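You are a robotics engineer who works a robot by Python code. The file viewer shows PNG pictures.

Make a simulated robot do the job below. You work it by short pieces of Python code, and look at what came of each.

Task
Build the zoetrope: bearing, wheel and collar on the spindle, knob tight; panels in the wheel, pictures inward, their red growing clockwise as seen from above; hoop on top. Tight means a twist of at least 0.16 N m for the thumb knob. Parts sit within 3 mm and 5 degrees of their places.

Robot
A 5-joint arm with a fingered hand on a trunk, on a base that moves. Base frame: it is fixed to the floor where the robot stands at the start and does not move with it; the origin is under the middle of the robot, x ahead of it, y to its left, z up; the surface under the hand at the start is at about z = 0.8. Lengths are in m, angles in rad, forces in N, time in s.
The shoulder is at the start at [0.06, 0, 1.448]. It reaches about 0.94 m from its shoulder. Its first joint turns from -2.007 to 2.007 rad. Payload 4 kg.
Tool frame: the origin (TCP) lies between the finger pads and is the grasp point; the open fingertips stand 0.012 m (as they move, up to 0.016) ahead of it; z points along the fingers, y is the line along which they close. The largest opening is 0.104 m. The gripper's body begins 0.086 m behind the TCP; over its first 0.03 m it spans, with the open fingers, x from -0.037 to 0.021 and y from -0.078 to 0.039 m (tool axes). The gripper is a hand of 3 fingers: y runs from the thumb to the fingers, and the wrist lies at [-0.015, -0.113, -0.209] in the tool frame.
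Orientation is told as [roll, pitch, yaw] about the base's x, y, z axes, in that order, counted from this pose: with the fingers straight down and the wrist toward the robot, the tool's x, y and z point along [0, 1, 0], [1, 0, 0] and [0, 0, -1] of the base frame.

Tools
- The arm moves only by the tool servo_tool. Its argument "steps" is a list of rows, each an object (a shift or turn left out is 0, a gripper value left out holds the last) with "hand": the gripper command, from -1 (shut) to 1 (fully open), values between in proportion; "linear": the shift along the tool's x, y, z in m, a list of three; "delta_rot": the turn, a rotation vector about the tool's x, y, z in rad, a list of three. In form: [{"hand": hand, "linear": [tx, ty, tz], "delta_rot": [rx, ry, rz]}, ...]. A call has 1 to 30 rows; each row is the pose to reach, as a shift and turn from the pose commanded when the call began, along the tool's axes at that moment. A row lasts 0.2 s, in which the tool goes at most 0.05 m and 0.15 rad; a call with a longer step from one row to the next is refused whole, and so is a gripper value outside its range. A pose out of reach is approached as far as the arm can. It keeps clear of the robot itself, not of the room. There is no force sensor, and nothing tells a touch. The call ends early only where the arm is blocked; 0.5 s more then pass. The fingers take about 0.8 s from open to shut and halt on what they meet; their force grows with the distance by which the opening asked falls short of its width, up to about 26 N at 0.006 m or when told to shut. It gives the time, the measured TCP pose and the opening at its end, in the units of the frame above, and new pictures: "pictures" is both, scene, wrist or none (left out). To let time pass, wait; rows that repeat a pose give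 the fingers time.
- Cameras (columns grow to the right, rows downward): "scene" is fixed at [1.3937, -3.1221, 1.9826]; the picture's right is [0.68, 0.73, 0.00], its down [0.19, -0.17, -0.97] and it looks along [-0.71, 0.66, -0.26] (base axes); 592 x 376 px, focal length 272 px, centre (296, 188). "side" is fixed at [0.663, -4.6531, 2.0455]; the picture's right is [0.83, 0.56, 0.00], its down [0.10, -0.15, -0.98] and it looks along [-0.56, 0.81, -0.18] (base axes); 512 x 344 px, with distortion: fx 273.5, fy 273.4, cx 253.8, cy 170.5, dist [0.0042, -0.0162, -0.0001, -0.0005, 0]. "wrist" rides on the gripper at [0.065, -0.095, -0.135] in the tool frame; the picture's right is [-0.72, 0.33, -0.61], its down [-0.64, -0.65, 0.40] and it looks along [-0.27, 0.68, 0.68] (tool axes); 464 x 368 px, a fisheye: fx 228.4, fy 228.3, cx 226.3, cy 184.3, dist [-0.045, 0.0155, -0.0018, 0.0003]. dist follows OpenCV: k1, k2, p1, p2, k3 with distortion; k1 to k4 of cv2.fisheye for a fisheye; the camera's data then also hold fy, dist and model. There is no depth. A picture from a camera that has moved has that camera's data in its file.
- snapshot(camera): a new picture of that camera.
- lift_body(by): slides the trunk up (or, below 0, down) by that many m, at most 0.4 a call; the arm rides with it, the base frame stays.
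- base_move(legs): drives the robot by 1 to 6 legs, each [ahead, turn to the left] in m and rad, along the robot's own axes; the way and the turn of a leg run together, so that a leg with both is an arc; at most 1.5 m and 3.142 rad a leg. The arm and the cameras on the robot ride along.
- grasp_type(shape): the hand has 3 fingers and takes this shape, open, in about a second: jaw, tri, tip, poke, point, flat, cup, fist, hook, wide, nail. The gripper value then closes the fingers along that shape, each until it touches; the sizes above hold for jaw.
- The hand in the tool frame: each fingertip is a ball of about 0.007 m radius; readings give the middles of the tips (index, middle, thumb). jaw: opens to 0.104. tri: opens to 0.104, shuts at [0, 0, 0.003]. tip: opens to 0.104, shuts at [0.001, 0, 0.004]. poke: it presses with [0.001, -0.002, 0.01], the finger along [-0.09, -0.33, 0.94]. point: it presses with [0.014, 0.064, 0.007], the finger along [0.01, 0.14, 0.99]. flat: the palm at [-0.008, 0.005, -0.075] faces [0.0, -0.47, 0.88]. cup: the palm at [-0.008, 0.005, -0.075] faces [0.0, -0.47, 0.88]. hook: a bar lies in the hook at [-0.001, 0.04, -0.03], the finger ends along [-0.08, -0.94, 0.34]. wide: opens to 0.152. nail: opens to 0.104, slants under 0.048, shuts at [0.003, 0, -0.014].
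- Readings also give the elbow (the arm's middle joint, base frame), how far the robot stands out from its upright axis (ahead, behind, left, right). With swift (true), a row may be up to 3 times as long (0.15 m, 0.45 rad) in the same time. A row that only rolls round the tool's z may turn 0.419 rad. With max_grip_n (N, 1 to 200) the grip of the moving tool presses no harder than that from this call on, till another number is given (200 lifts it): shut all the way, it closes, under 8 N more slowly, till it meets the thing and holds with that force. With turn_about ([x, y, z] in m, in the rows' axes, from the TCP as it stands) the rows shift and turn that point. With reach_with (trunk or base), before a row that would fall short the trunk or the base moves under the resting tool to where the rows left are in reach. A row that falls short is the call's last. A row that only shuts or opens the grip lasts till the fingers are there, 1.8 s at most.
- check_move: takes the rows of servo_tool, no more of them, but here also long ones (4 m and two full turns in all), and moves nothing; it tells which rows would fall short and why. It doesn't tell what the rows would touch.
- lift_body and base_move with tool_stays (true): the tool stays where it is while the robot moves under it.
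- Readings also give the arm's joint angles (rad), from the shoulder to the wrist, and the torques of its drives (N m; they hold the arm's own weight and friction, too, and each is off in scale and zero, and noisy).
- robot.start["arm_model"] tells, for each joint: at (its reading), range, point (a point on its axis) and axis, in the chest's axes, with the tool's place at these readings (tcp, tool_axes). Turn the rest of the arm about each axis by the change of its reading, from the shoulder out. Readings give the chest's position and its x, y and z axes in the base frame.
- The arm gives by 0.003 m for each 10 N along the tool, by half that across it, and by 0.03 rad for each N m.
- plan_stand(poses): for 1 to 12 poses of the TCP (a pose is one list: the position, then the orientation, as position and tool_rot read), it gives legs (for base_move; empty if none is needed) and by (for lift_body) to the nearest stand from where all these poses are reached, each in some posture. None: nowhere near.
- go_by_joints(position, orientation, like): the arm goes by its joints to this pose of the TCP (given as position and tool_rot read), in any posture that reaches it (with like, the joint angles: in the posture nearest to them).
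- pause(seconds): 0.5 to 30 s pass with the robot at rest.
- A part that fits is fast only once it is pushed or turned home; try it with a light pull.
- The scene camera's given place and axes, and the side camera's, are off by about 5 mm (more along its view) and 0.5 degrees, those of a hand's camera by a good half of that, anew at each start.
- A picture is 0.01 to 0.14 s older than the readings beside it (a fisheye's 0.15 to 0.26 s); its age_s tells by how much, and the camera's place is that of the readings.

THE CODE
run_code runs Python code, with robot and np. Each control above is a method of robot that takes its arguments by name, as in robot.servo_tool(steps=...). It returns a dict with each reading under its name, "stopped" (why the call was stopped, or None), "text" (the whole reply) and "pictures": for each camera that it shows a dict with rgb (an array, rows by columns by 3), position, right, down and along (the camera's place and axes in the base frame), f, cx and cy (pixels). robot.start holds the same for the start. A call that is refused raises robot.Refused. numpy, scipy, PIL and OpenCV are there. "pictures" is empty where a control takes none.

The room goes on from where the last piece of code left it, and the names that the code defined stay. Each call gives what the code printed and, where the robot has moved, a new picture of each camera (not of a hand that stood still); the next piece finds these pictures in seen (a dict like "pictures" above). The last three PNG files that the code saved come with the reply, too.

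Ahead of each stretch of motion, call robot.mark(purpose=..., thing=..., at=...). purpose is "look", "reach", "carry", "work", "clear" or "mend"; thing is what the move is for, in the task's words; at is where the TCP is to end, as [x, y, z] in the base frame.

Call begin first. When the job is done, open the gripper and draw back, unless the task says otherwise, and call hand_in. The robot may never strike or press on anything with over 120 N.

Request:
begin()

```text
The code runs in /workdir/runs/start0.
clock: 0.0
position: [0.1371, 0.274, 0.9548]
tool_rot: [0.057, -0.497, 1.189]
grip_width: 0.1035
shape: jaw
fingertips: [[0.0062, 0.0585, 0.003], [-0.0115, 0.0588, 0.0045], [0.0003, -0.0585, 0.0016]]
joint angles: [-1.239, 1.763, 0.0, 2.232, 0.0, -1.997, 0.056]
joint torques: [-0.25, -11.79, -0.45, 3.12, -0.01, -1.1, 0.05]
elbow: [0.1656, 0.3076, 1.3461]
trunk travel left (down, up): [-0.961, 0.029]
robot x, y, heading: [-0.0009, 0.0002, 0.004]
stands out: [0.286, 0.286, 0.39, 0.326]
chest position: [-0.0003, 0.0003, 1.4476]
chest axes: [[1.0, 0.0, 0.0], [0.0, 1.0, -0.0002], [0.0, 0.0002, 1.0]]
at 0 s; pictures: scene, wrist, side
```

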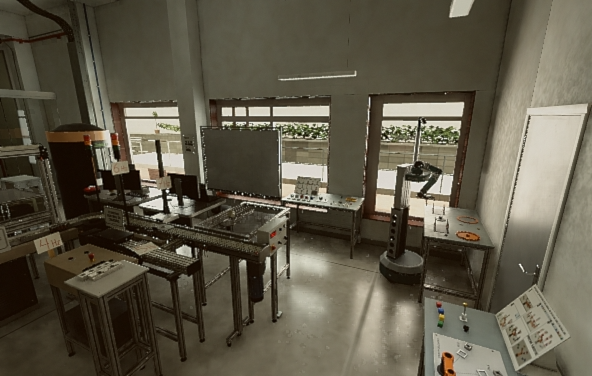

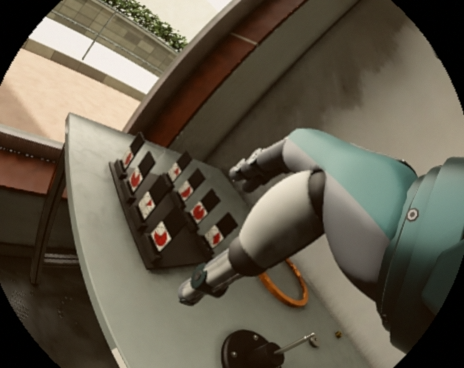

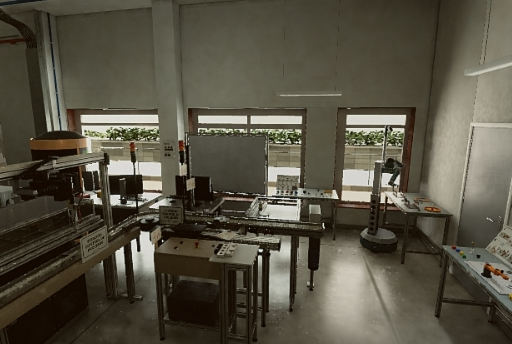

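```python
import numpy as np, cv2, json, os
from PIL import Image
s=robot.start
for k,v in s.items():
    if k!='pictures': print(k, v)
for k,v in s['pictures'].items():
    print(k,{a:b for a,b in v.items() if a!='rgb'}, v['rgb'].shape)
def up(rgb,name,sc=3,box=None):
    im=Image.fromarray(rgb)
    if box: im=im.crop(box)
    im=im.resize((int(im.width*sc),int(im.height*sc)),Image.LANCZOS); im.save(name)
up(s['pictures']['wrist']['rgb'],'w.png',3)
up(s['pictures']['scene']['rgb'],'s.png',7,(370,130,520,300))
up(s['pictures']['side']['rgb'],'d.png',8,(345,130,475,270))
print(os.getcwd(), os.listdir('.'))
```

```text
stopped None
text clock: 0.0
position: [0.1371, 0.274, 0.9548]
tool_rot: [0.057, -0.497, 1.189]
grip_width: 0.1035
shape: jaw
fingertips: [[0.0062, 0.0585, 0.003], [-0.0115, 0.0588, 0.0045], [0.0003, -0.0585, 0.0016]]
joint angles: [-1.239, 1.763, 0.0, 2.232, 0.0, -1.997, 0.056]
joint torques: [-0.25, -11.79, -0.45, 3.12, -0.01, -1.1, 0.05]
elbow: [0.1656, 0.3076, 1.3461]
trunk travel left (down, up): [-0.961, 0.029]
robot x, y, heading: [-0.0009, 0.0002, 0.004]
stands out: [0.286, 0.286, 0.39, 0.326]
chest position: [-0.0003, 0.0003, 1.4476]
chest axes: [[1.0, 0.0, 0.0], [0.0, 1.0, -0.0002], [0.0, 0.0002, 1.0]]
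clock 0.0
position [0.1371, 0.274, 0.9548]
tool_rot [0.057, -0.497, 1.189]
grip_width 0.1035
shape jaw
fingertips [[0.0062, 0.0585, 0.003], [-0.0115, 0.0588, 0.0045], [0.0003, -0.0585, 0.0016]]
joint angles [-1.239, 1.763, 0.0, 2.232, 0.0, -1.997, 0.056]
joint torques [-0.25, -11.79, -0.45, 3.12, -0.01, -1.1, 0.05]
elbow [0.1656, 0.3076, 1.3461]
trunk travel left (down, up) [-0.961, 0.029]
robot x, y, heading [-0.0009, 0.0002, 0.004]
stands out [0.286, 0.286, 0.39, 0.326]
chest position [-0.0003, 0.0003, 1.4476]
chest axes [[1.0, 0.0, 0.0], [0.0, 1.0, -0.0002], [0.0, 0.0002, 1.0]]
arm_model {'at': [-1.23901, 1.76261, 0.0, 2.23158, 0.0, -1.99666, 0.05585], 'range': [[-1.95477, 1.95477], [-0.31416, 2.70526], [0.0, 0.0], [0.03491, 2.56563], [0.0, 0.0], [-2.00713, 2.00713], [-3.00197, 3.00197]], 'point': [[0.06, -0.0003, -0.0999], [0.06, -0.0003, 0.0001], [0.0926, 0.0942, -0.0193], [0.1662, 0.308, -0.1013], [0.1464, 0.2505, -0.2041], [0.0872, 0.0788, -0.3628], [0.108, 0.1391, -0.3918]], 'axis': [[0.0, 0.0002, -1.0], [-0.9454, 0.3258, 0.0001], [0.0, 0.0, 0.0], [-0.9454, 0.3258, 0.0001], [0.0, 0.0, 0.0], [-0.9454, 0.3258, 0.0001], [0.2966, 0.8608, -0.4137]], 'slides': [False, False, False, False, False, False, False], 'tcp': [0.1363, 0.2735, -0.4915], 'tool_axes': [[-0.9364, 0.3471, 0.0509], [0.3282, 0.8154, 0.477], [0.124, 0.4634, -0.8774]]}
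scene {'position': array([ 1.3937, -3.1221,  1.9826]), 'right': array([0.6798, 0.7334, 0.    ]), 'down': array([ 0.187 , -0.1733, -0.9669]), 'along': array([-0.7092,  0.6573, -0.255 ]), 'f': 272.4, 'cx': 296.0, 'cy': 188.0, 'age_s': 0.049} (376, 592, 3)
wrist {'position': array([0.0278, 0.1563, 1.0331]), 'right': array([ 0.7051, -0.2681,  0.6565]), 'down': array([ 0.4345, -0.5683, -0.6987]), 'along': array([ 0.5605,  0.7779, -0.2842]), 'f': 228.4, 'cx': 226.3, 'cy': 184.3, 'fy': 228.3, 'dist': array([-0.045 ,  0.0155, -0.0018,  0.0003]), 'model': 'fisheye', 'age_s': 0.181} (368, 464, 3)
side {'position': array([ 0.663 , -4.6531,  2.0455]), 'right': array([0.8254, 0.5645, 0.    ]), 'down': array([ 0.1028, -0.1504, -0.9833]), 'along': array([-0.5551,  0.8116, -0.1822]), 'f': 273.5, 'cx': 253.8, 'cy': 170.5, 'fy': 273.4, 'dist': array([ 0.0042, -0.0162, -0.0001, -0.0005,  0.    ]), 'model': 'radial', 'age_s': 0.045} (344, 512, 3)
/workdir/runs/start0 ['now.json', '.link', '.new', '.mark', 's.png', 'w.png', '.shown', 'd.png', 'printed.txt', 'pics']
at 0 s; pictures: w.png, s.png, d.png
```

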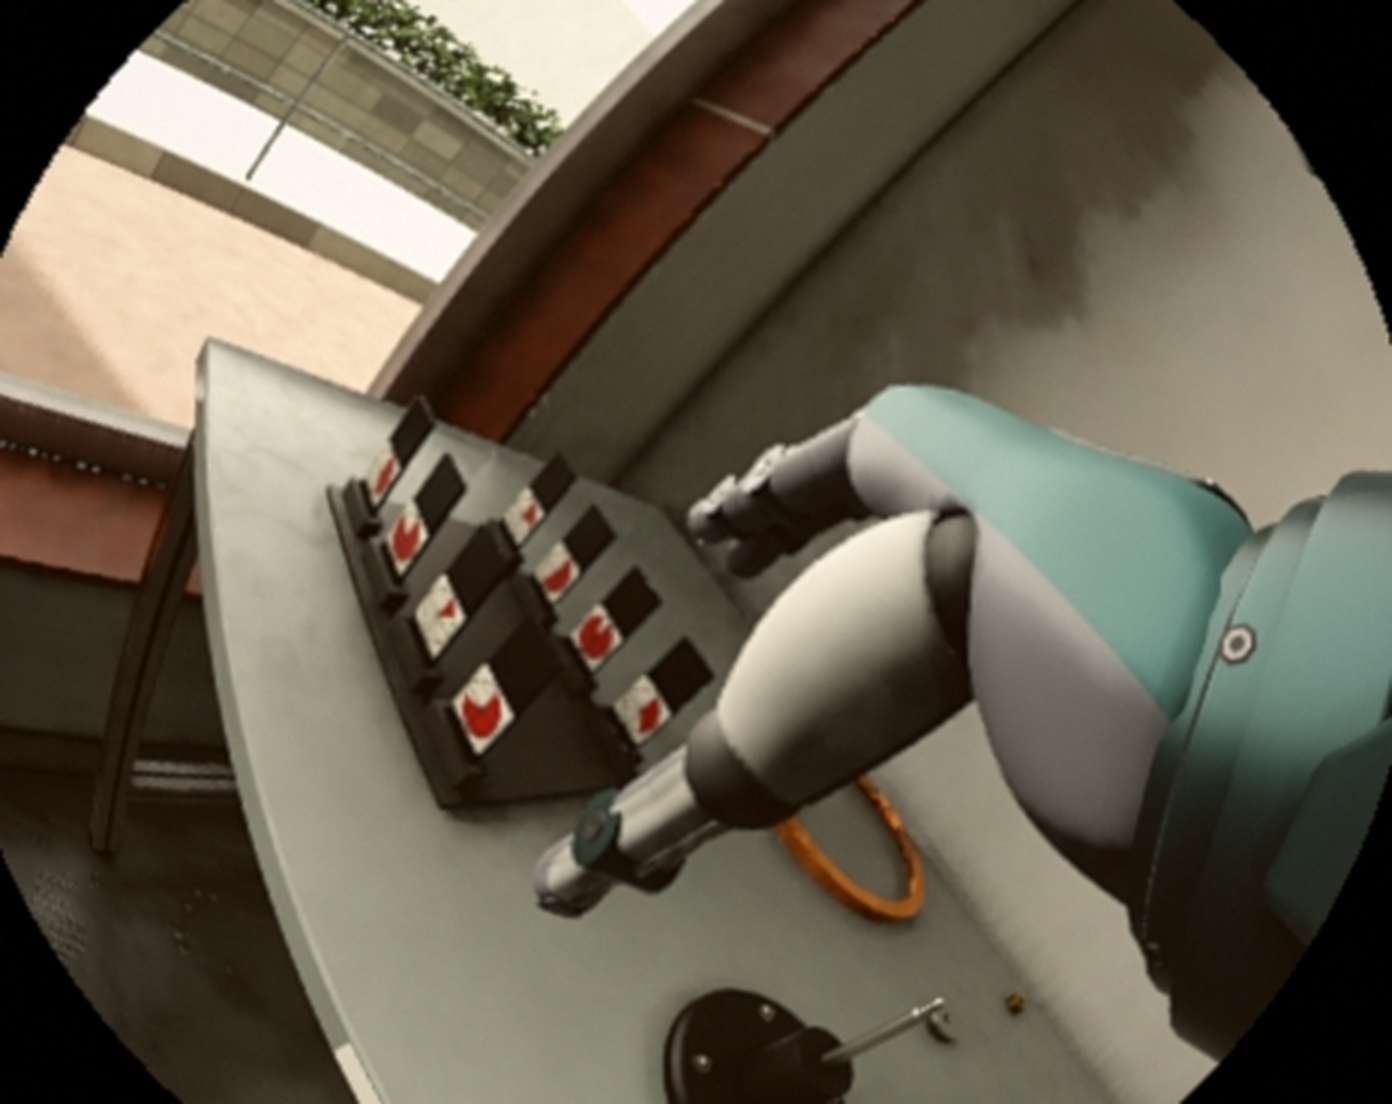

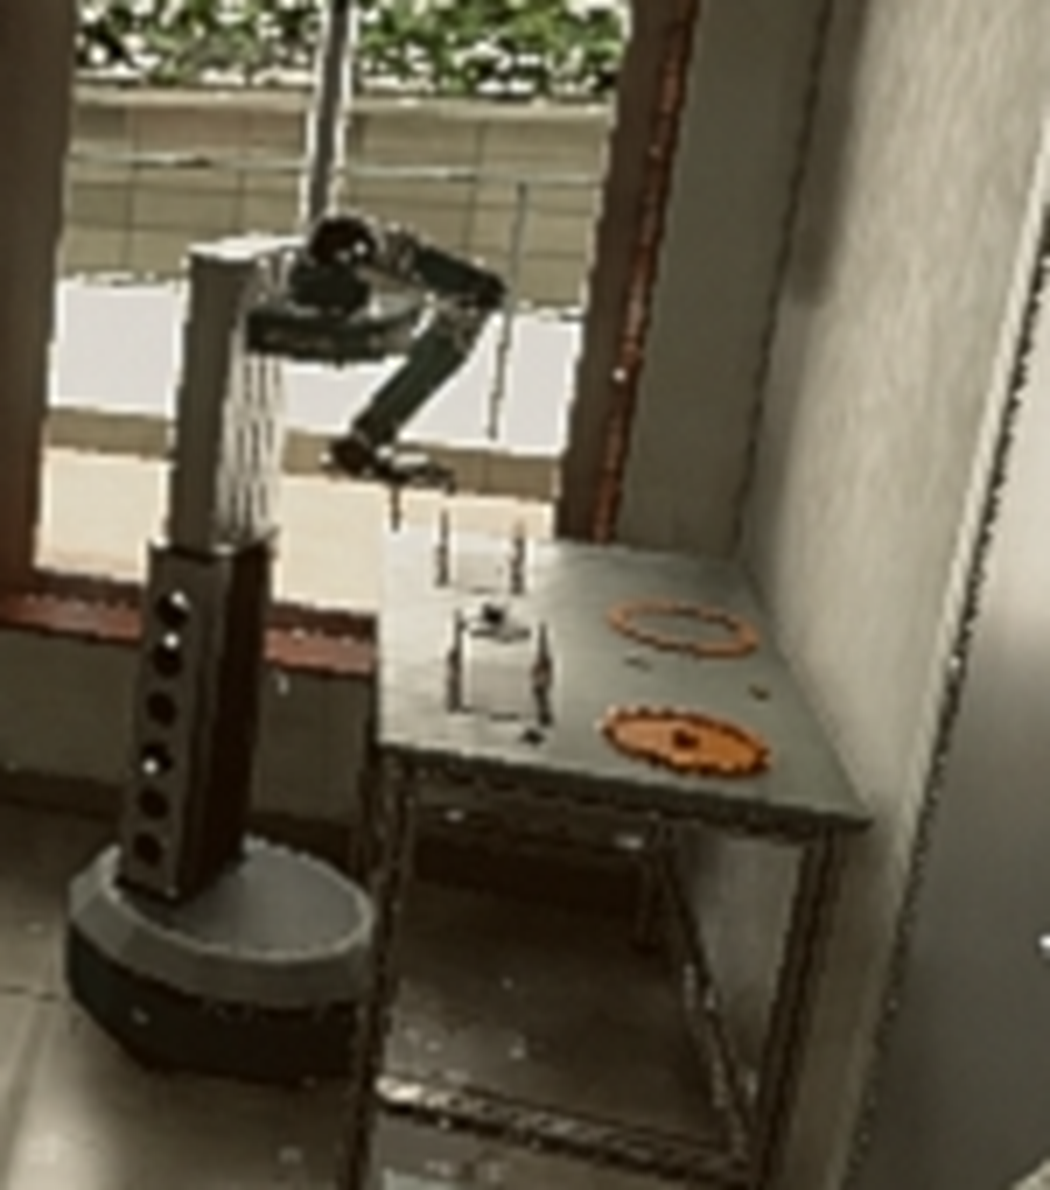

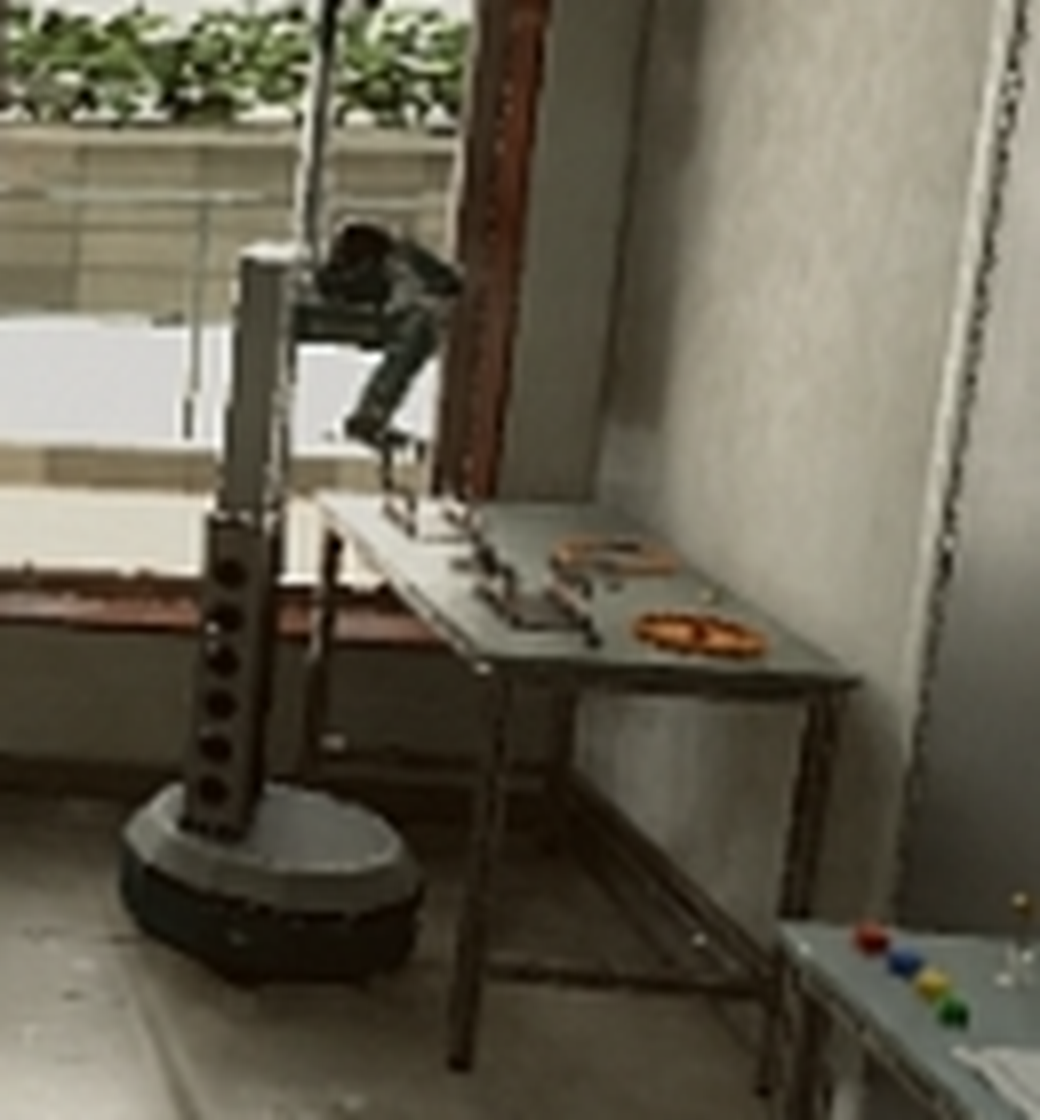

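```python
import time
from scipy.spatial.transform import Rotation as Rot
from scipy.optimize import least_squares
np.set_printoptions(precision=4,suppress=True,linewidth=160)
R0=np.array([[0,1,0],[1,0,0],[0,0,-1.]]).T
def rpy2R(r): return Rot.from_euler('xyz',r).as_matrix()@R0
def R2rpy(R): return Rot.from_matrix(R@R0.T).as_euler('xyz')
def camR(c): return np.array([c['right'],c['down'],c['along']],float).T
def proj(c,P):
    P=np.asarray(P,float); q=(P-c['position'])@camR(c)
    if c.get('model')=='fisheye':
        r=np.hypot(q[...,0],q[...,1])+1e-12; th=np.arctan2(r,q[...,2]); k=c['dist']
        td=th*(1+k[0]*th**2+k[1]*th**4+k[2]*th**6+k[3]*th**8)
        return np.stack([c['cx']+c['f']*td*q[...,0]/r,c['cy']+c['fy']*td*q[...,1]/r],-1)
    x=q[...,0]/q[...,2]; y=q[...,1]/q[...,2]
    if 'dist' in c:
        k=c['dist']; r2=x*x+y*y; g=1+k[0]*r2+k[1]*r2*r2
        x,y=x*g+2*k[2]*x*y+k[3]*(r2+2*x*x),y*g+k[2]*(r2+2*y*y)+2*k[3]*x*y
    return np.stack([c['cx']+c['f']*x,c['cy']+c.get('fy',c['f'])*y],-1)
def ray(c,uv):
    uv=np.asarray(uv,float); x=(uv[...,0]-c['cx'])/c['f']; y=(uv[...,1]-c['cy'])/c.get('fy',c['f'])
    if c.get('model')=='fisheye':
        td=np.hypot(x,y)+1e-12; th=td.copy(); k=c['dist']
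        for _ in range(15): th=td/(1+k[0]*th**2+k[1]*th**4+k[2]*th**6+k[3]*th**8)
        d=np.stack([np.sin(th)*x/td,np.sin(th)*y/td,np.cos(th)],-1)
    else:
        x0,y0=x,y
        if 'dist' in c:
            k=c['dist']
            for _ in range(8):
                r2=x*x+y*y; g=1+k[0]*r2+k[1]*r2*r2; x=x0/g; y=y0/g
        d=np.stack([x,y,np.ones_like(x)],-1); d/=np.linalg.norm(d,axis=-1,keepdims=True)
    return d@camR(c).T
def hit(c,uv,z):
    d=ray(c,uv); t=(z-c['position'][2])/d[...,2]; return c['position']+d*np.asarray(t)[...,None]
def tri(obs):
    A=np.zeros((3,3)); b=np.zeros(3)
    for c,uv in obs:
        d=ray(c,uv); M=np.eye(3)-np.outer(d,d); A+=M; b+=M@c['position']
    P=np.linalg.solve(A,b); return P,[proj(c,P)-uv for c,uv in obs]
S0=s['pictures']['scene'];W0=s['pictures']['wrist'];D0=s['pictures']['side']
sp=lambda u,v:np.array([370+u/7-.5,130+v/7-.5]); dp=lambda u,v:np.array([345+u/8-.5,130+v/8-.5]); wp=lambda u,v:np.array([u/3-.5,v/3-.5])
print('corner near-left',tri([(S0,sp(385,528)),(D0,dp(318,495)),(W0,wp(208,341))]))
print('hoop',tri([(S0,sp(683,628)),(D0,dp(615,556)),(W0,wp(845,835))]))
print('brass',tri([(S0,sp(760,692)),(D0,dp(705,596)),(W0,wp(1015,1003))]))
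print('silver',tri([(S0,sp(637,660)),(D0,dp(612,582)),(W0,wp(943,1025))]))
for n,p in dict(c1=(385,528),c2=(738,558),c3=(868,818),c4=(380,745),wheel=(685,742),hoop=(683,628),black=(530,737),brass=(760,692),silver=(637,660),base=(495,628),r1=(450,710),r2=(550,722),l1=(440,588),l2=(520,592)).items():
    print(n,hit(S0,sp(*p),0.8))
for n,p in dict(c1=(208,341),e=(350,1040),rk1=(445,808),rk2=(328,487),rk3=(635,785),base=(760,1075),hoop=(845,835),brass=(1015,1003),silver=(943,1025)).items():
    print(n,hit(W0,wp(*p),0.8))
```

```text
corner near-left (array([-0.1109,  0.8266,  0.7244]), [array([-0.4062,  0.229 ]), array([0.641 , 0.2308]), array([-1.1211, -3.3077])])
hoop (array([0.5266, 0.4028, 0.7989]), [array([-2.9581,  0.0768]), array([ 2.2761, -0.5508]), array([-3.5522, -0.0988])])
brass (array([0.6891, 0.2031, 0.7977]), [array([-3.3821, -0.4523]), array([ 2.6248, -0.7253]), array([-4.8666,  1.973 ])])
silver (array([0.5256, 0.2058, 0.7971]), [array([-2.1729, -0.0681]), array([ 1.8116, -0.7403]), array([-5.2386,  1.9945])])
c1 [-0.0209  0.603   0.8   ]
c2 [0.5054 0.9078 0.8   ]
c3 [ 0.9427 -0.1744  0.8   ]
c4 [ 0.3995 -0.4214  0.8   ]
wheel [ 0.6987 -0.0834  0.8   ]
hoop [0.5504 0.4278 0.8   ]
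black [ 0.5379 -0.2313  0.8   ]
brass [0.7193 0.2092 0.8   ]
silver [0.5452 0.2132 0.8   ]
base [0.3337 0.194  0.8   ]
r1 [ 0.4187 -0.2164  0.8   ]
r2 [ 0.5384 -0.1522  0.8   ]
l1 [0.1909 0.3287 0.8   ]
l2 [0.2963 0.412  0.8   ]
c1 [-0.068   0.6504  0.8   ]
e [0.1117 0.22   0.8   ]
rk1 [0.1613 0.3399 0.8   ]
rk2 [0.0705 0.5527 0.8   ]
rk3 [0.2968 0.3975 0.8   ]
base [0.3196 0.2026 0.8   ]
hoop [0.5439 0.4045 0.8   ]
brass [0.729 0.203 0.8  ]
silver [0.5497 0.2062 0.8   ]
at 0 s; pictures: none, as the robot has not moved
```

```python
lib=r'''
import numpy as np, cv2, pickle, os
from PIL import Image, ImageDraw
from scipy.spatial.transform import Rotation as Rot
from scipy.optimize import least_squares
AM=robot.start['arm_model']
def rv(v): return Rot.from_rotvec(v).as_matrix()
def Rz(a): return rv([0,0,a])
def Ry(a): return rv([0,a,0])
def Rx(a): return rv([a,0,0])
def logR(R): return Rot.from_matrix(R).as_rotvec()
def fk(q):
    p=np.array(AM['tcp']); R=Rot.from_matrix(np.array(AM['tool_axes']).T).as_matrix()
    for i in [6,5,3,1,0]:
        a=np.array(AM['axis'][i]); a/=np.linalg.norm(a); M=rv(a*(q[i]-AM['at'][i])); o=np.array(AM['point'][i])
        p=o+M@(p-o); R=M@R
    return p,R
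_T=Rot.from_matrix(np.array(AM['tool_axes']).T).as_matrix()
AX=_T.T@np.array(AM['axis'][6]); AX/=np.linalg.norm(AX)
WR=_T.T@(np.array(AM['point'][5])-np.array(AM['tcp']))
L1=np.linalg.norm(np.array(AM['point'][3])-AM['point'][1]); L2=np.linalg.norm(np.array(AM['point'][5])-AM['point'][3])
def ori(az,tilt,roll): return Rz(az)@Ry(-tilt)@R0@rv(AX*roll)
def shoulder(r=None):
    r=r or ST['last']; return np.array(r['chest position'])+np.array(r['chest axes'])[0]*0.06
def pose5(p,tilt,roll,sh=None):
    sh=shoulder() if sh is None else sh
    p=np.asarray(p,float); d=p[:2]-sh[:2]; lat=(ori(0,tilt,roll)@WR)[1]
    az=np.arctan2(d[1],d[0])+np.arcsin(lat/np.linalg.norm(d))
    return ori(az,tilt,roll),az
def dec5(R):
    a=R@AX; az=np.arctan2(a[1],a[0]); tilt=np.arccos(-a[2])-np.arccos(AX[2])
    roll=logR(ori(az,tilt,0).T@R)@AX
    return az,tilt,roll
def ik(p,R,sh=None):
    sh=shoulder() if sh is None else sh
    w=p+R@WR-sh; az=np.arctan2(w[1],w[0]); r=np.hypot(w[0],w[1]); D=np.linalg.norm(w)
    c=(D*D-L1*L1-L2*L2)/(2*L1*L2)
    if abs(c)>1: return None
    e=np.arccos(c); s2=np.arctan2(r,w[2])-np.arctan2(L2*np.sin(e),L1+L2*np.cos(e))
    a=R@AX; tot=np.arctan2(a[0]*np.cos(az)+a[1]*np.sin(az),a[2])%(2*np.pi)
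    return np.array([az,s2+O2,e+O4,tot-s2-e-O2-O4])
_u=np.array(AM['point'][3])-AM['point'][1]; _f=np.array(AM['point'][5])-AM['point'][3]; _r=np.array([np.cos(AM['at'][0]),-np.sin(AM['at'][0]),0])
_a1=np.arctan2(_u@_r,_u[2]); _a2=np.arctan2(_f@_r,_f[2])%(2*np.pi)
O2=AM['at'][1]-_a1; O4=AM['at'][3]-(_a2-_a1)
def meas(r=None):
    r=r or ST['last']; return np.array(r['position']),rpy2R(r['tool_rot'])
'''
ST={'last':s}
exec(lib)
print(AX,WR,L1,L2,O2,O4)
p,R=meas(); print(dec5(R), pose5(p,*dec5(R)[1:])[1], ik(p,R))
c=W0; MC_t=R.T@(c['position']-p); MC_R=R.T@camR(c); print(MC_t,MC_R)
print(repr(s['position']),repr(s['tool_rot']))
print(open('now.json').read()[:1500]); print(os.listdir('pics'))
```

```text
[-0.      0.6018  0.7986] [-0.015  -0.1135 -0.2092] 0.3414810243629945 0.3565892454912234 -0.1096747559435618 0.21469278967736205
(np.float64(1.2389648643450033), np.float64(0.4982510001428998), np.float64(0.05502363712748402)) 1.2355199424061853 [ 1.2272  1.7646  2.2276 -1.9946]
[ 0.0655 -0.0945 -0.1368] [[-0.7205 -0.639  -0.2694]
 [ 0.3252 -0.6544  0.6826]
 [-0.6125  0.4042  0.6793]]
[0.1371, 0.274, 0.9548] [0.057, -0.497, 1.189]
{"scene": "pics/001_scene", "wrist": "pics/001_wrist", "side": "pics/001_side"}
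['001_scene.png', '000_scene.png', '000_wrist.json', '000_scene.json', '001_wrist.json', '001_side.png', '001_side.json', '001_wrist.png', '000_wrist.png', '000_side.json', '001_scene.json', '000_side.png']
at 0 s; pictures: none, as the robot has not moved
```

```python
lib2=r'''
PICS=globals().get('PICS',[])
LOG=globals().get('LOG',[])
def note(r,tag=None):
    if 'position' in r: ST['last']=r
    LOG.append({k:v for k,v in r.items() if k not in('pictures','text')}|{'cmd':(ST['p'].copy(),ST['R'].copy()),'tag':tag})
    if r.get('pictures') and 'wrist' in r['pictures']:
        c=dict(r['pictures']['wrist']); c['read']=LOG[-1]; c['tag']=tag; PICS.append(c)
    if r.get('stopped'): print('STOPPED',r['stopped'])
    return r
def snap(tag=None,n=1):
    ims=[]
    for i in range(n):
        r=robot.snapshot(camera='wrist'); ims.append(r['pictures']['wrist']['rgb'].astype(np.float32))
    c=dict(r['pictures']['wrist']); c['rgbf']=np.mean(ims,0); c['rgb']=np.clip(c['rgbf']+.5,0,255).astype(np.uint8); c['tag']=tag
    c['read']={k:v for k,v in ST['last'].items() if k not in('pictures','text')}|{'cmd':(ST['p'].copy(),ST['R'].copy())}
    PICS.append(c); return c
def rows_of(poses,hands=None):
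    p0,Rc=ST['p'],ST['R']; out=[]
    for i,(p,R) in enumerate(poses):
        d={'linear':[round(float(x),6) for x in Rc.T@(p-p0)],'delta_rot':[round(float(x),6) for x in logR(Rc.T@R)]}
        if hands is not None and hands[i] is not None: d['hand']=float(hands[i])
        out.append(d)
    return out
def run(poses,hands=None,tag=None,**kw):
    for k in range(0,len(poses),30):
        ps=poses[k:k+30]; r=robot.servo_tool(steps=rows_of(ps,None if hands is None else hands[k:k+30]),**kw)
        ST['p'],ST['R']=ps[-1][0].copy(),ps[-1][1].copy(); note(r,tag)
        if r.get('stopped') or 'short' in r['text']: print(r['text']); break
    return r
def path(wps,v=0.04,w=0.12,blend=0.04,ease=True,vend=None):
    """wps: (p,tilt,roll); rounded corners, eased ends; rows on the 5-joint manifold"""
    az,t,ro=dec5(ST['R']); K=v/w
    X=[np.r_[ST['p'],t*K,ro*K]]+[np.r_[np.asarray(p,float),a*K,b*K] for p,a,b in wps]
    pts=[X[0]]
    for i in range(1,len(X)-1):
        a,b,c=X[i-1],X[i],X[i+1]; la,lc=np.linalg.norm(b-a),np.linalg.norm(c-b)
        bl=blend[i-1] if hasattr(blend,'__len__') else blend
        r=min(bl,la*.5,lc*.5); A=b+(a-b)*r/max(la,1e-9); C=b+(c-b)*r/max(lc,1e-9)
        pts+=list(np.linspace(pts[-1],A,40)[1:])
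        pts+=[(1-u)**2*A+2*u*(1-u)*b+u*u*C for u in np.linspace(0,1,15)[1:]]
    pts+=list(np.linspace(pts[-1],X[-1],40)[1:]); pts=np.array(pts)
    Rs=[pose5(x[:3],x[3]/K,x[4]/K)[0] for x in pts]
    ds=np.array([max(np.linalg.norm(pts[i+1,:3]-pts[i,:3]),np.linalg.norm(logR(Rs[i].T@Rs[i+1]))*K,1e-9) for i in range(len(pts)-1)])
    S=np.r_[0,np.cumsum(ds)]; L=S[-1]
    if ease:
        ve=vend or v*.3; acc=v*.45
        g=np.linspace(0,L,400); vv=np.minimum(v,np.minimum(np.sqrt((v*.3)**2+2*acc*g),np.sqrt(ve**2+2*(acc if vend is None else acc*.5)*(L-g))))
        T=np.r_[0,np.cumsum(np.diff(g)/(.5*(vv[1:]+vv[:-1])))]; n=max(1,int(np.ceil(T[-1]))); ss=np.interp(np.linspace(0,T[-1],n+1)[1:],T,g)
    else:
        n=max(1,int(np.ceil(L/v-1e-6))); ss=np.linspace(0,L,n+1)[1:]
    out=[]
    for s_ in ss:
        x=np.array([np.interp(s_,S,pts[:,j]) for j in range(5)]); out.append((x[:3],pose5(x[:3],x[3]/K,x[4]/K)[0]))
    return out
def hv(wd): return float(np.clip(2*wd/0.104-1,-1,1))
def show(r=None):
    r=r or ST['last']; p,R=meas(r)
    print('t',r['clock'],'pos',p,'cmd',ST['p'],'d(mm)',np.round((p-ST['p'])*1e3,1),'dR(mrad)',np.round(logR(R@ST['R'].T)*1e3,1),'az,tilt,roll',np.round(dec5(R),3),'w',r['grip_width'])
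    print('  q',r['joint angles'],'tau',r['joint torques'],'base',r['robot x, y, heading'],'chest',r['chest position'])
'''
exec(lib2)
ST['p']=np.array(s['chest position'])+np.array(AM['tcp']); ST['R']=_T.copy()
W0['read']={k:v for k,v in s.items() if k not in('pictures','text')}|{'cmd':(ST['p'].copy(),ST['R'].copy())}; W0['tag']='start'; PICS.append(W0)
P=path([((0.20,0.27,1.02),0.3,0),((0.33,0.20,1.03),0.0,0)])
print(len(P)); 
for p,R in P: print(p,ik(p,R))
print(robot.check_move(steps=rows_of(P))['text'])
```

```text
8
[0.1501 0.273  0.9702] [ 1.1928  1.6865  2.2992 -1.9446]
[0.1756 0.2715 0.9956] [ 1.1134  1.5362  2.4063 -1.8225]
[0.2041 0.2656 1.016 ] [ 1.0221  1.3874  2.4828 -1.6688]
[0.2316 0.253  1.0224] [ 0.9241  1.2985  2.508  -1.5378]
[0.2589 0.2383 1.0245] [ 0.8254  1.2271  2.5111 -1.4065]
[0.287  0.2231 1.0267] [ 0.7281  1.1529  2.5003 -1.2565]
[0.3141 0.2085 1.0288] [ 0.6401  1.0856  2.4754 -1.1018]
[0.33 0.2  1.03] [ 0.5915  1.05    2.454  -1.0082]
would fall short: row 1, 2, 3, 4, 5, 6, 7, 8 (row 1: the arm would meet the robot's body; short by 0.014 m and 0.035 rad; another posture of the arm reaches the last pose; with reach_with the robot looks for a place from which the rows are in reach)
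fingertips at the last pose, as now bent (base frame): [[0.375, 0.237, 1.027], [0.385, 0.224, 1.026], [0.281, 0.167, 1.028]]
at 0 s; pictures: scene, wrist, side
```

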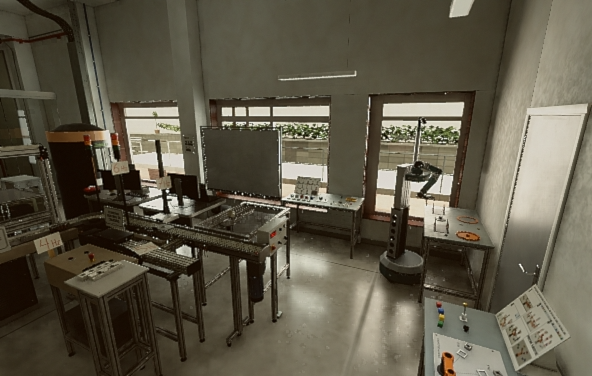

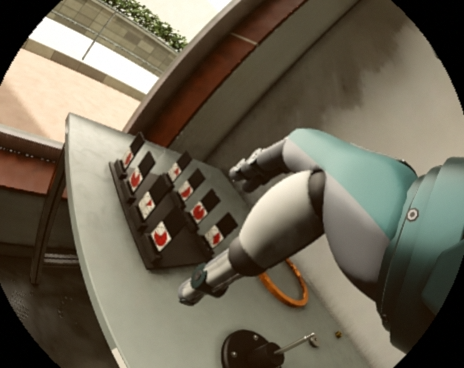

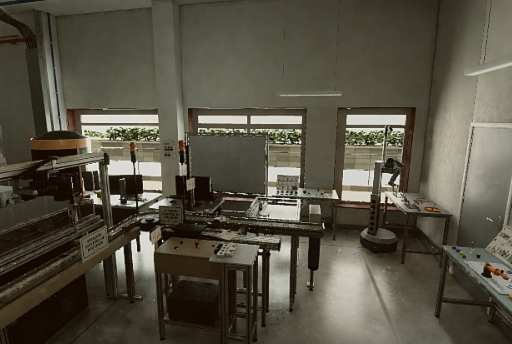

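```python
def hgt(c,uv,xy):
    d=ray(c,uv); t=((np.asarray(xy)-c['position'][:2])@d[:2])/(d[:2]@d[:2]); return c['position']+d*t
print(hgt(W0,wp(940,1003),(0.32,0.2)),hgt(W0,wp(828,1055),(0.32,0.2)))
b=hit(W0,wp(455,770),0.815); print(b,hgt(W0,wp(545,620),b[:2]))
for wps in [[((0.22,0.30,0.985),0.35,0),((0.36,0.24,1.0),0.0,0)],[((0.25,0.28,0.975),0.25,0),((0.36,0.22,1.0),0.0,0)],[((0.36,0.22,1.0),0.0,0)]]:
    P=path(wps); print([np.round(ik(p,R)[1:3],2).tolist() for p,R in P]); print(robot.check_move(steps=rows_of(P))['text'])
```

```text
[0.3207 0.1946 0.9056] [0.3203 0.1975 0.8422]
[0.1594 0.3518 0.815 ] [0.1479 0.3586 0.9068]
[[1.7, 2.26], [1.58, 2.3], [1.46, 2.33], [1.37, 2.34], [1.29, 2.35], [1.22, 2.33], [1.15, 2.3], [1.12, 2.27]]
would fall short: row 1, 2, 3, 4, 5, 6, 7, 8 (row 1: the arm would meet the robot's body; short by 0.01 m and 0.035 rad; another posture of the arm reaches the last pose; with reach_with the robot looks for a place from which the rows are in reach)
fingertips at the last pose, as now bent (base frame): [[0.403, 0.279, 0.997], [0.414, 0.266, 0.996], [0.313, 0.205, 0.998]]
[[1.72, 2.26], [1.62, 2.29], [1.51, 2.32], [1.4, 2.33], [1.32, 2.34], [1.24, 2.34], [1.16, 2.32], [1.13, 2.3]]
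would fall short: row 1, 2, 3, 4, 5, 6, 7, 8 (row 1: the arm would meet the robot's body; short by 0.007 m and 0.035 rad; another posture of the arm reaches the last pose; with reach_with the robot looks for a place from which the rows are in reach)
fingertips at the last pose, as now bent (base frame): [[0.405, 0.257, 0.997], [0.415, 0.244, 0.996], [0.311, 0.187, 0.998]]
[[1.73, 2.26], [1.66, 2.3], [1.58, 2.34], [1.48, 2.37], [1.37, 2.38], [1.26, 2.37], [1.17, 2.33], [1.13, 2.3]]
would fall short: row 1, 2, 3, 4, 5, 6, 7, 8 (row 1: the arm would meet the robot's body; short by 0.006 m and 0.017 rad; another posture of the arm reaches the last pose; with reach_with the robot looks for a place from which the rows are in reach)
fingertips at the last pose, as now bent (base frame): [[0.405, 0.257, 0.997], [0.415, 0.244, 0.996], [0.311, 0.187, 0.998]]
at 0 s; pictures: scene, wrist, side
```

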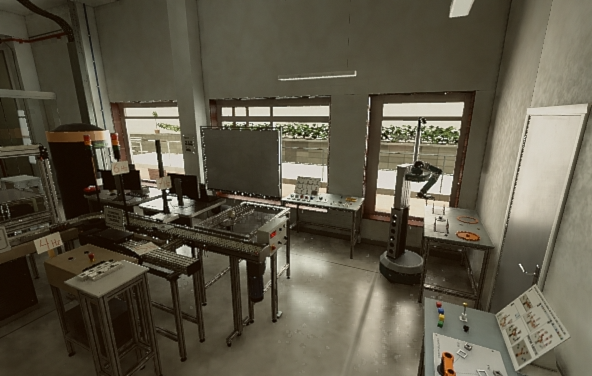

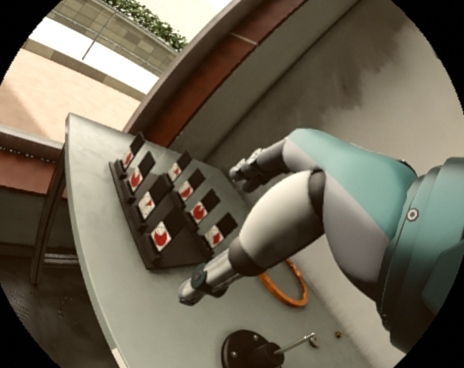

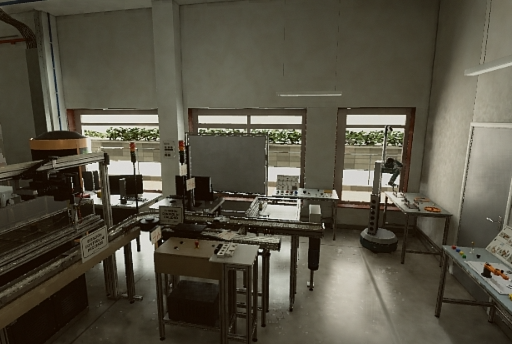

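```python
ch=np.array(s['chest position']); q0=np.array(AM['at'])
def chk(poses): 
    r=robot.check_move(steps=rows_of(poses)); return r['text'].split('\n')[0]
def fkq(q): p,R=fk(q); return p+ch,R
print(chk([fkq(q0)]))
for i in [0,1,3,5,6]:
    for d in [-0.08,0.08]:
        q=q0.copy(); q[i]+=d; print(i,d,chk([fkq(q)])[:150])
for p in [(0.36,0.22,1.0),(0.45,0.22,1.0),(0.55,0.2,0.85),(0.32,0.2,0.92),(0.32,0.2,0.85)]:
    R=pose5(p,0,0)[0]; print(p,ik(np.array(p),R),chk([(np.array(p),R)])[:200])
```

```text
every row is in reach
0 -0.08 every row is in reach
0 0.08 would fall short: row 1 (row 1: the arm would meet the robot's body; short by 0.004 m and 0.017 rad; no clear posture reaches the last pose from here;
1 -0.08 every row is in reach
1 0.08 every row is in reach
3 -0.08 every row is in reach
3 0.08 would fall short: row 1 (row 1: the arm would meet the robot's body; short by 0.017 m and 0.035 rad; no clear posture reaches the last pose from here;
5 -0.08 would fall short: row 1 (row 1: joint 4 at its end (1 is at the shoulder); short by 0.014 m and 0.07 rad; no clear posture reaches the last pose from 
5 0.08 every row is in reach
6 -0.08 every row is in reach
6 0.08 every row is in reach
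(0.36, 0.22, 1.0) [ 0.5912  1.1257  2.3018 -0.9317] would fall short: row 1 (row 1: joint 4 at its end (1 is at the shoulder); short by 0.226 m and 0.733 rad; another posture of the arm reaches the last pose; with reach_with the robot looks for a place
(0.45, 0.22, 1.0) [ 0.4791  1.1084  2.0998 -0.7124] would fall short: row 1 (row 1: joint 4 at its end (1 is at the shoulder); short by 0.312 m and 0.838 rad; another posture of the arm reaches the last pose; with reach_with the robot looks for a place
(0.55, 0.2, 0.85) [ 0.3584  1.5788  1.4513 -0.5343] would fall short: row 1 (row 1: joint 4 at its end (1 is at the shoulder); short by 0.429 m and 0.96 rad; another posture of the arm reaches the last pose; with reach_with the robot looks for a place 
(0.32, 0.2, 0.92) [ 0.6085  1.4175  2.1929 -1.1146] would fall short: row 1 (row 1: the arm would meet the robot's body; short by 0.192 m and 0.733 rad; another posture of the arm reaches the last pose; with reach_with the robot looks for a place from 
(0.32, 0.2, 0.85) [ 0.6085  1.6189  1.9798 -1.1029] would fall short: row 1 (row 1: the arm can't take that pose from this posture; short by 0.202 m and 0.681 rad; another posture of the arm reaches the last pose; with reach_with the robot looks for a
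at 0 s; pictures: scene, wrist, side
```

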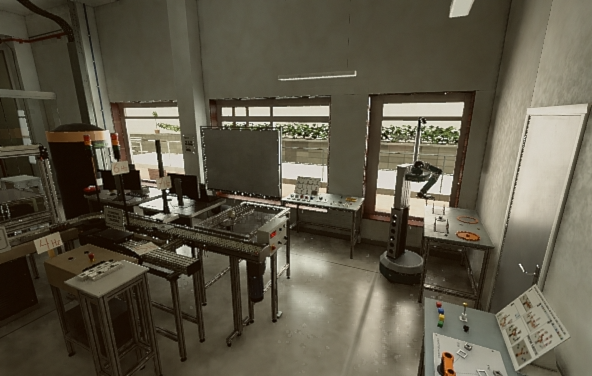

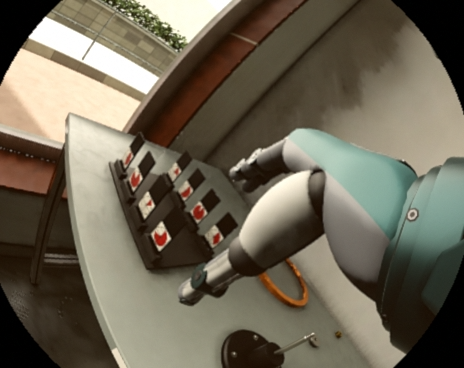

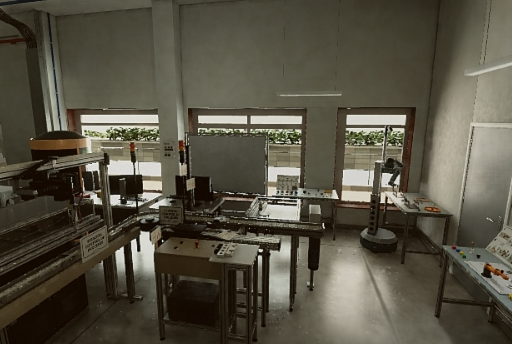

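```python
import re
def qof(p,tilt=0,roll=0,sh=None):
    R=pose5(p,tilt,roll,sh)[0]; k=ik(np.array(p,float),R,sh)
    if k is None: return None
    return np.array([-k[0],k[1],0,k[2],0,k[3],roll])
def first_bad(poses):
    t=robot.check_move(steps=rows_of(poses))['text']
    m=re.search(r'\(row (\d+): ([^;]*);',t)
    return (None,None) if not m else (int(m.group(1))-1,m.group(2))
for az in [1.2,0.9,0.6,0.3,0.0]:
    out=[]
    for z in [0.82,0.9,1.0,1.1]:
        sh=shoulder(); e=np.array([np.cos(az),np.sin(az),0])
        qa=q0.copy(); qa[1]=1.3; qa[3]=1.9; qa[5]=-1.0
        pts=[np.array([sh[0],sh[1],z])+e*r for r in np.linspace(0.55,0.13,15)]
        qb=qof(pts[0])
        pre=[fkq(q) for q in list(np.linspace(q0,qa,8)[1:])+list(np.linspace(qa,qb,9)[1:-1])]
        i,why=first_bad(pre+[(p,pose5(p,0,0)[0]) for p in pts])
        out.append((z,None if i is None else (('pre',i) if i<len(pre) else round(0.55-0.03*(i-len(pre)),2)),why and why[-12:]))
    print(az,out)
```

```text
1.2 [(0.82, None, None), (0.9, 0.28, "robot's body"), (1.0, 0.34, "robot's body"), (1.1, 0.37, "robot's body")]
0.9 [(0.82, None, None), (0.9, None, None), (1.0, 0.28, "robot's body"), (1.1, 0.34, 'he shoulder)')]
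0.6 [(0.82, None, None), (0.9, None, None), (1.0, 0.22, 'he shoulder)'), (1.1, 0.34, 'he shoulder)')]
0.3 [(0.82, None, None), (0.9, None, None), (1.0, 0.22, 'he shoulder)'), (1.1, 0.34, 'he shoulder)')]
0.0 [(0.82, None, None), (0.9, None, None), (1.0, 0.22, 'he shoulder)'), (1.1, 0.34, 'he shoulder)')]
at 0 s; pictures: scene, wrist, side
```

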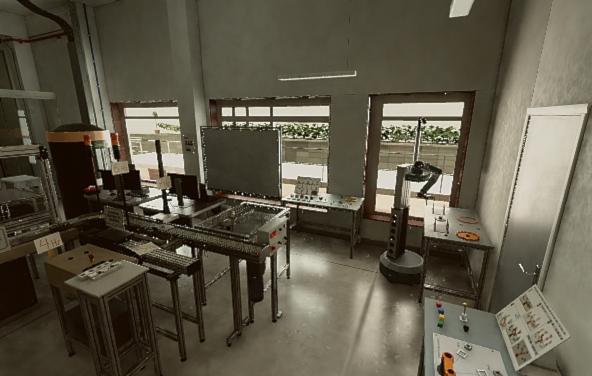

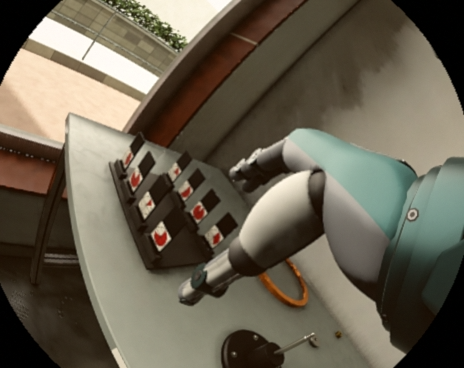

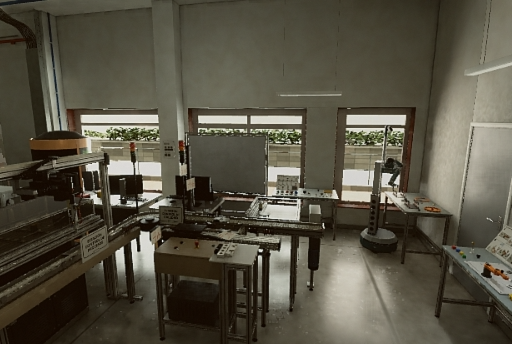

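```python
for wps in [[((0.19,0.325,0.98),0.42,0),((0.28,0.30,0.995),0.15,0),((0.34,0.24,1.0),0.0,0)],[((0.19,0.35,0.98),0.45,0),((0.29,0.32,0.995),0.15,0),((0.34,0.24,1.0),0.0,0)]]:
    P=path(wps); fb=first_bad(P); print(len(P),fb)
    if fb[0] is None: break
if fb[0] is None:
    robot.mark(purpose='reach',thing='bearing',at=[0.55,0.206,0.81])
    r=run(P); show(); c=snap('a1',3); up(c['rgb'],'w.png',3)
    def campose(c):
        Rc=Rot.from_matrix(camR(c)).as_matrix(); R=Rc@MCR.T; return c['position']-R@MCt,R
    MCt=np.array([0.065,-0.095,-0.135]); MCR=Rot.from_matrix(_T.T@camR(W0)).as_matrix()
    p,R=campose(c); print(p-ST['p'],logR(R@ST['R'].T)); print(campose(W0)[0]-W0['read']['cmd'][0])
```

```text
9 (0, "the arm would meet the robot's body")
9 (1, "the arm would meet the robot's body")
at 0 s; pictures: scene, wrist, side
```

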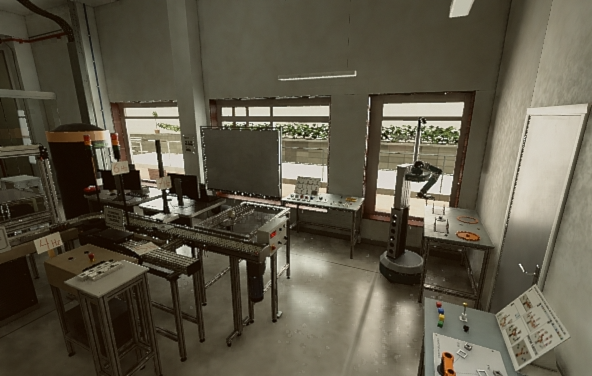

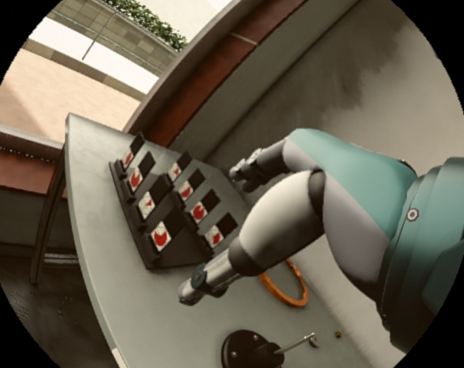

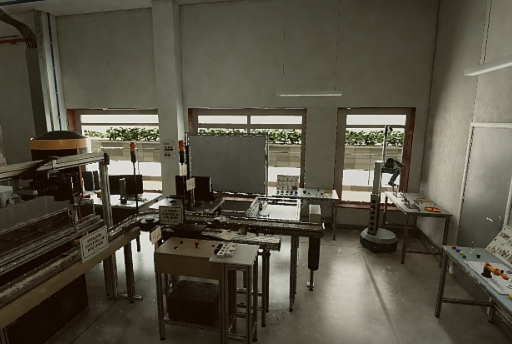

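```python
best=None
for r1,z1,t1 in [(0.36,0.965,0.35),(0.38,0.97,0.3),(0.40,0.975,0.3),(0.42,0.98,0.3)]:
  for az1 in [1.2,1.26]:
    p1=np.r_[shoulder()[:2]+r1*np.array([np.cos(az1),np.sin(az1)]),z1]
    P=path([(p1,t1,0),((0.28,0.32,0.99),0.1,0),((0.35,0.245,1.0),0.0,0)]); fb=first_bad(P); print(r1,az1,len(P),fb)
    if fb[0] is None: best=P; break
  if best: break
def campose(c):
    Rc=Rot.from_matrix(camR(c)).as_matrix(); R=Rc@MCR.T; return c['position']-R@MCt,R
MCt=np.array([0.065,-0.095,-0.135]); MCR=Rot.from_matrix(_T.T@camR(W0)).as_matrix()
if best:
    robot.mark(purpose='reach',thing='bearing',at=[0.55,0.206,0.81])
    r=run(best); show(); c=snap('a1',3); up(c['rgb'],'w.png',3)
    p,R=campose(c); print(p-ST['p'],logR(R@ST['R'].T)); print(campose(W0)[0]-W0['read']['cmd'][0])
```

```text
0.36 1.2 9 (1, "the arm would meet the robot's body")
0.36 1.26 9 (1, "the arm would meet the robot's body")
0.38 1.2 9 (1, "the arm would meet the robot's body")
0.38 1.26 9 (1, "the arm would meet the robot's body")
0.4 1.2 9 (1, "the arm would meet the robot's body")
0.4 1.26 10 (1, "the arm would meet the robot's body")
0.42 1.2 10 (1, "the arm would meet the robot's body")
0.42 1.26 10 (1, "the arm would meet the robot's body")
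at 0 s; pictures: scene, wrist, side
```

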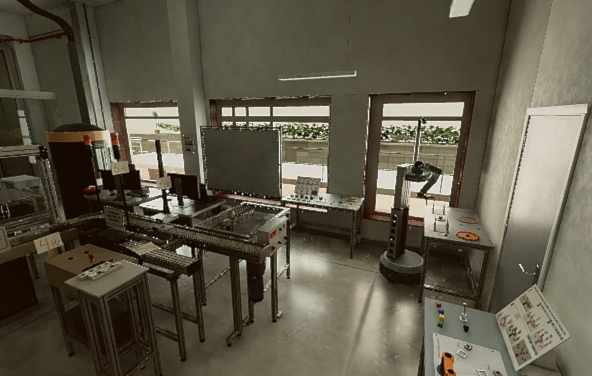

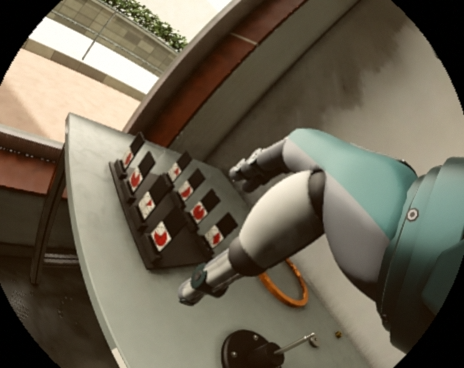

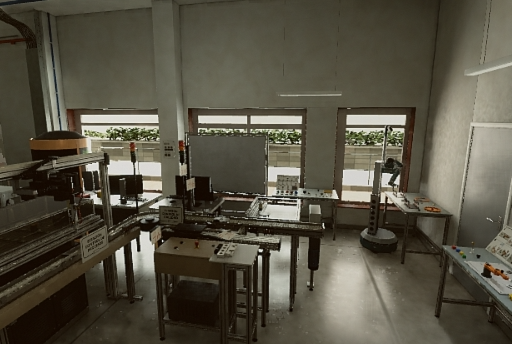

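```python
best=None
for r1,z1,t1 in [(0.38,0.975,0.5),(0.41,0.985,0.5),(0.44,0.99,0.5),(0.47,0.99,0.5)]:
  for az1 in [1.2,1.25]:
    p1=np.r_[shoulder()[:2]+r1*np.array([np.cos(az1),np.sin(az1)]),z1]
    P=path([(p1,t1,0),((0.30,0.33,0.995),0.2,0),((0.36,0.245,1.0),0.0,0)]); fb=first_bad(P); print(r1,az1,len(P),fb)
    if fb[0] is None: best=P; break
  if best: break
if best:
    robot.mark(purpose='reach',thing='bearing',at=[0.55,0.206,0.81])
    r=run(best); show(); c=snap('a1',3); up(c['rgb'],'w.png',3)
    p,R=campose(c); print(p-ST['p'],logR(R@ST['R'].T)); print(campose(W0)[0]-W0['read']['cmd'][0])
```

```text
0.38 1.2 10 (3, "the arm would meet the robot's body")
0.38 1.25 10 (3, "the arm would meet the robot's body")
0.41 1.2 11 (None, None)
t 2.7 pos [0.3616 0.2455 1.0011] cmd [0.36  0.245 1.   ] d(mm) [1.6 0.5 1.1] dR(mrad) [-0.6  0.8  4.1] az,tilt,roll [ 0.649 -0.001 -0.   ] w 0.1036
  q [-0.646, 1.114, 0.0, 2.262, 0.0, -0.88, -0.003] tau [0.41, -15.47, -0.39, -0.8, 0.04, -0.68, -0.02] base [-0.0009, 0.0002, 0.004] chest [-0.0003, 0.0002, 1.4476]
[0.0019 0.0009 0.0026] [ 0.0001 -0.0012  0.0058]
[ 0.0006 -0.      0.0005]
at 3 s; pictures: scene, wrist, side, w.png
```

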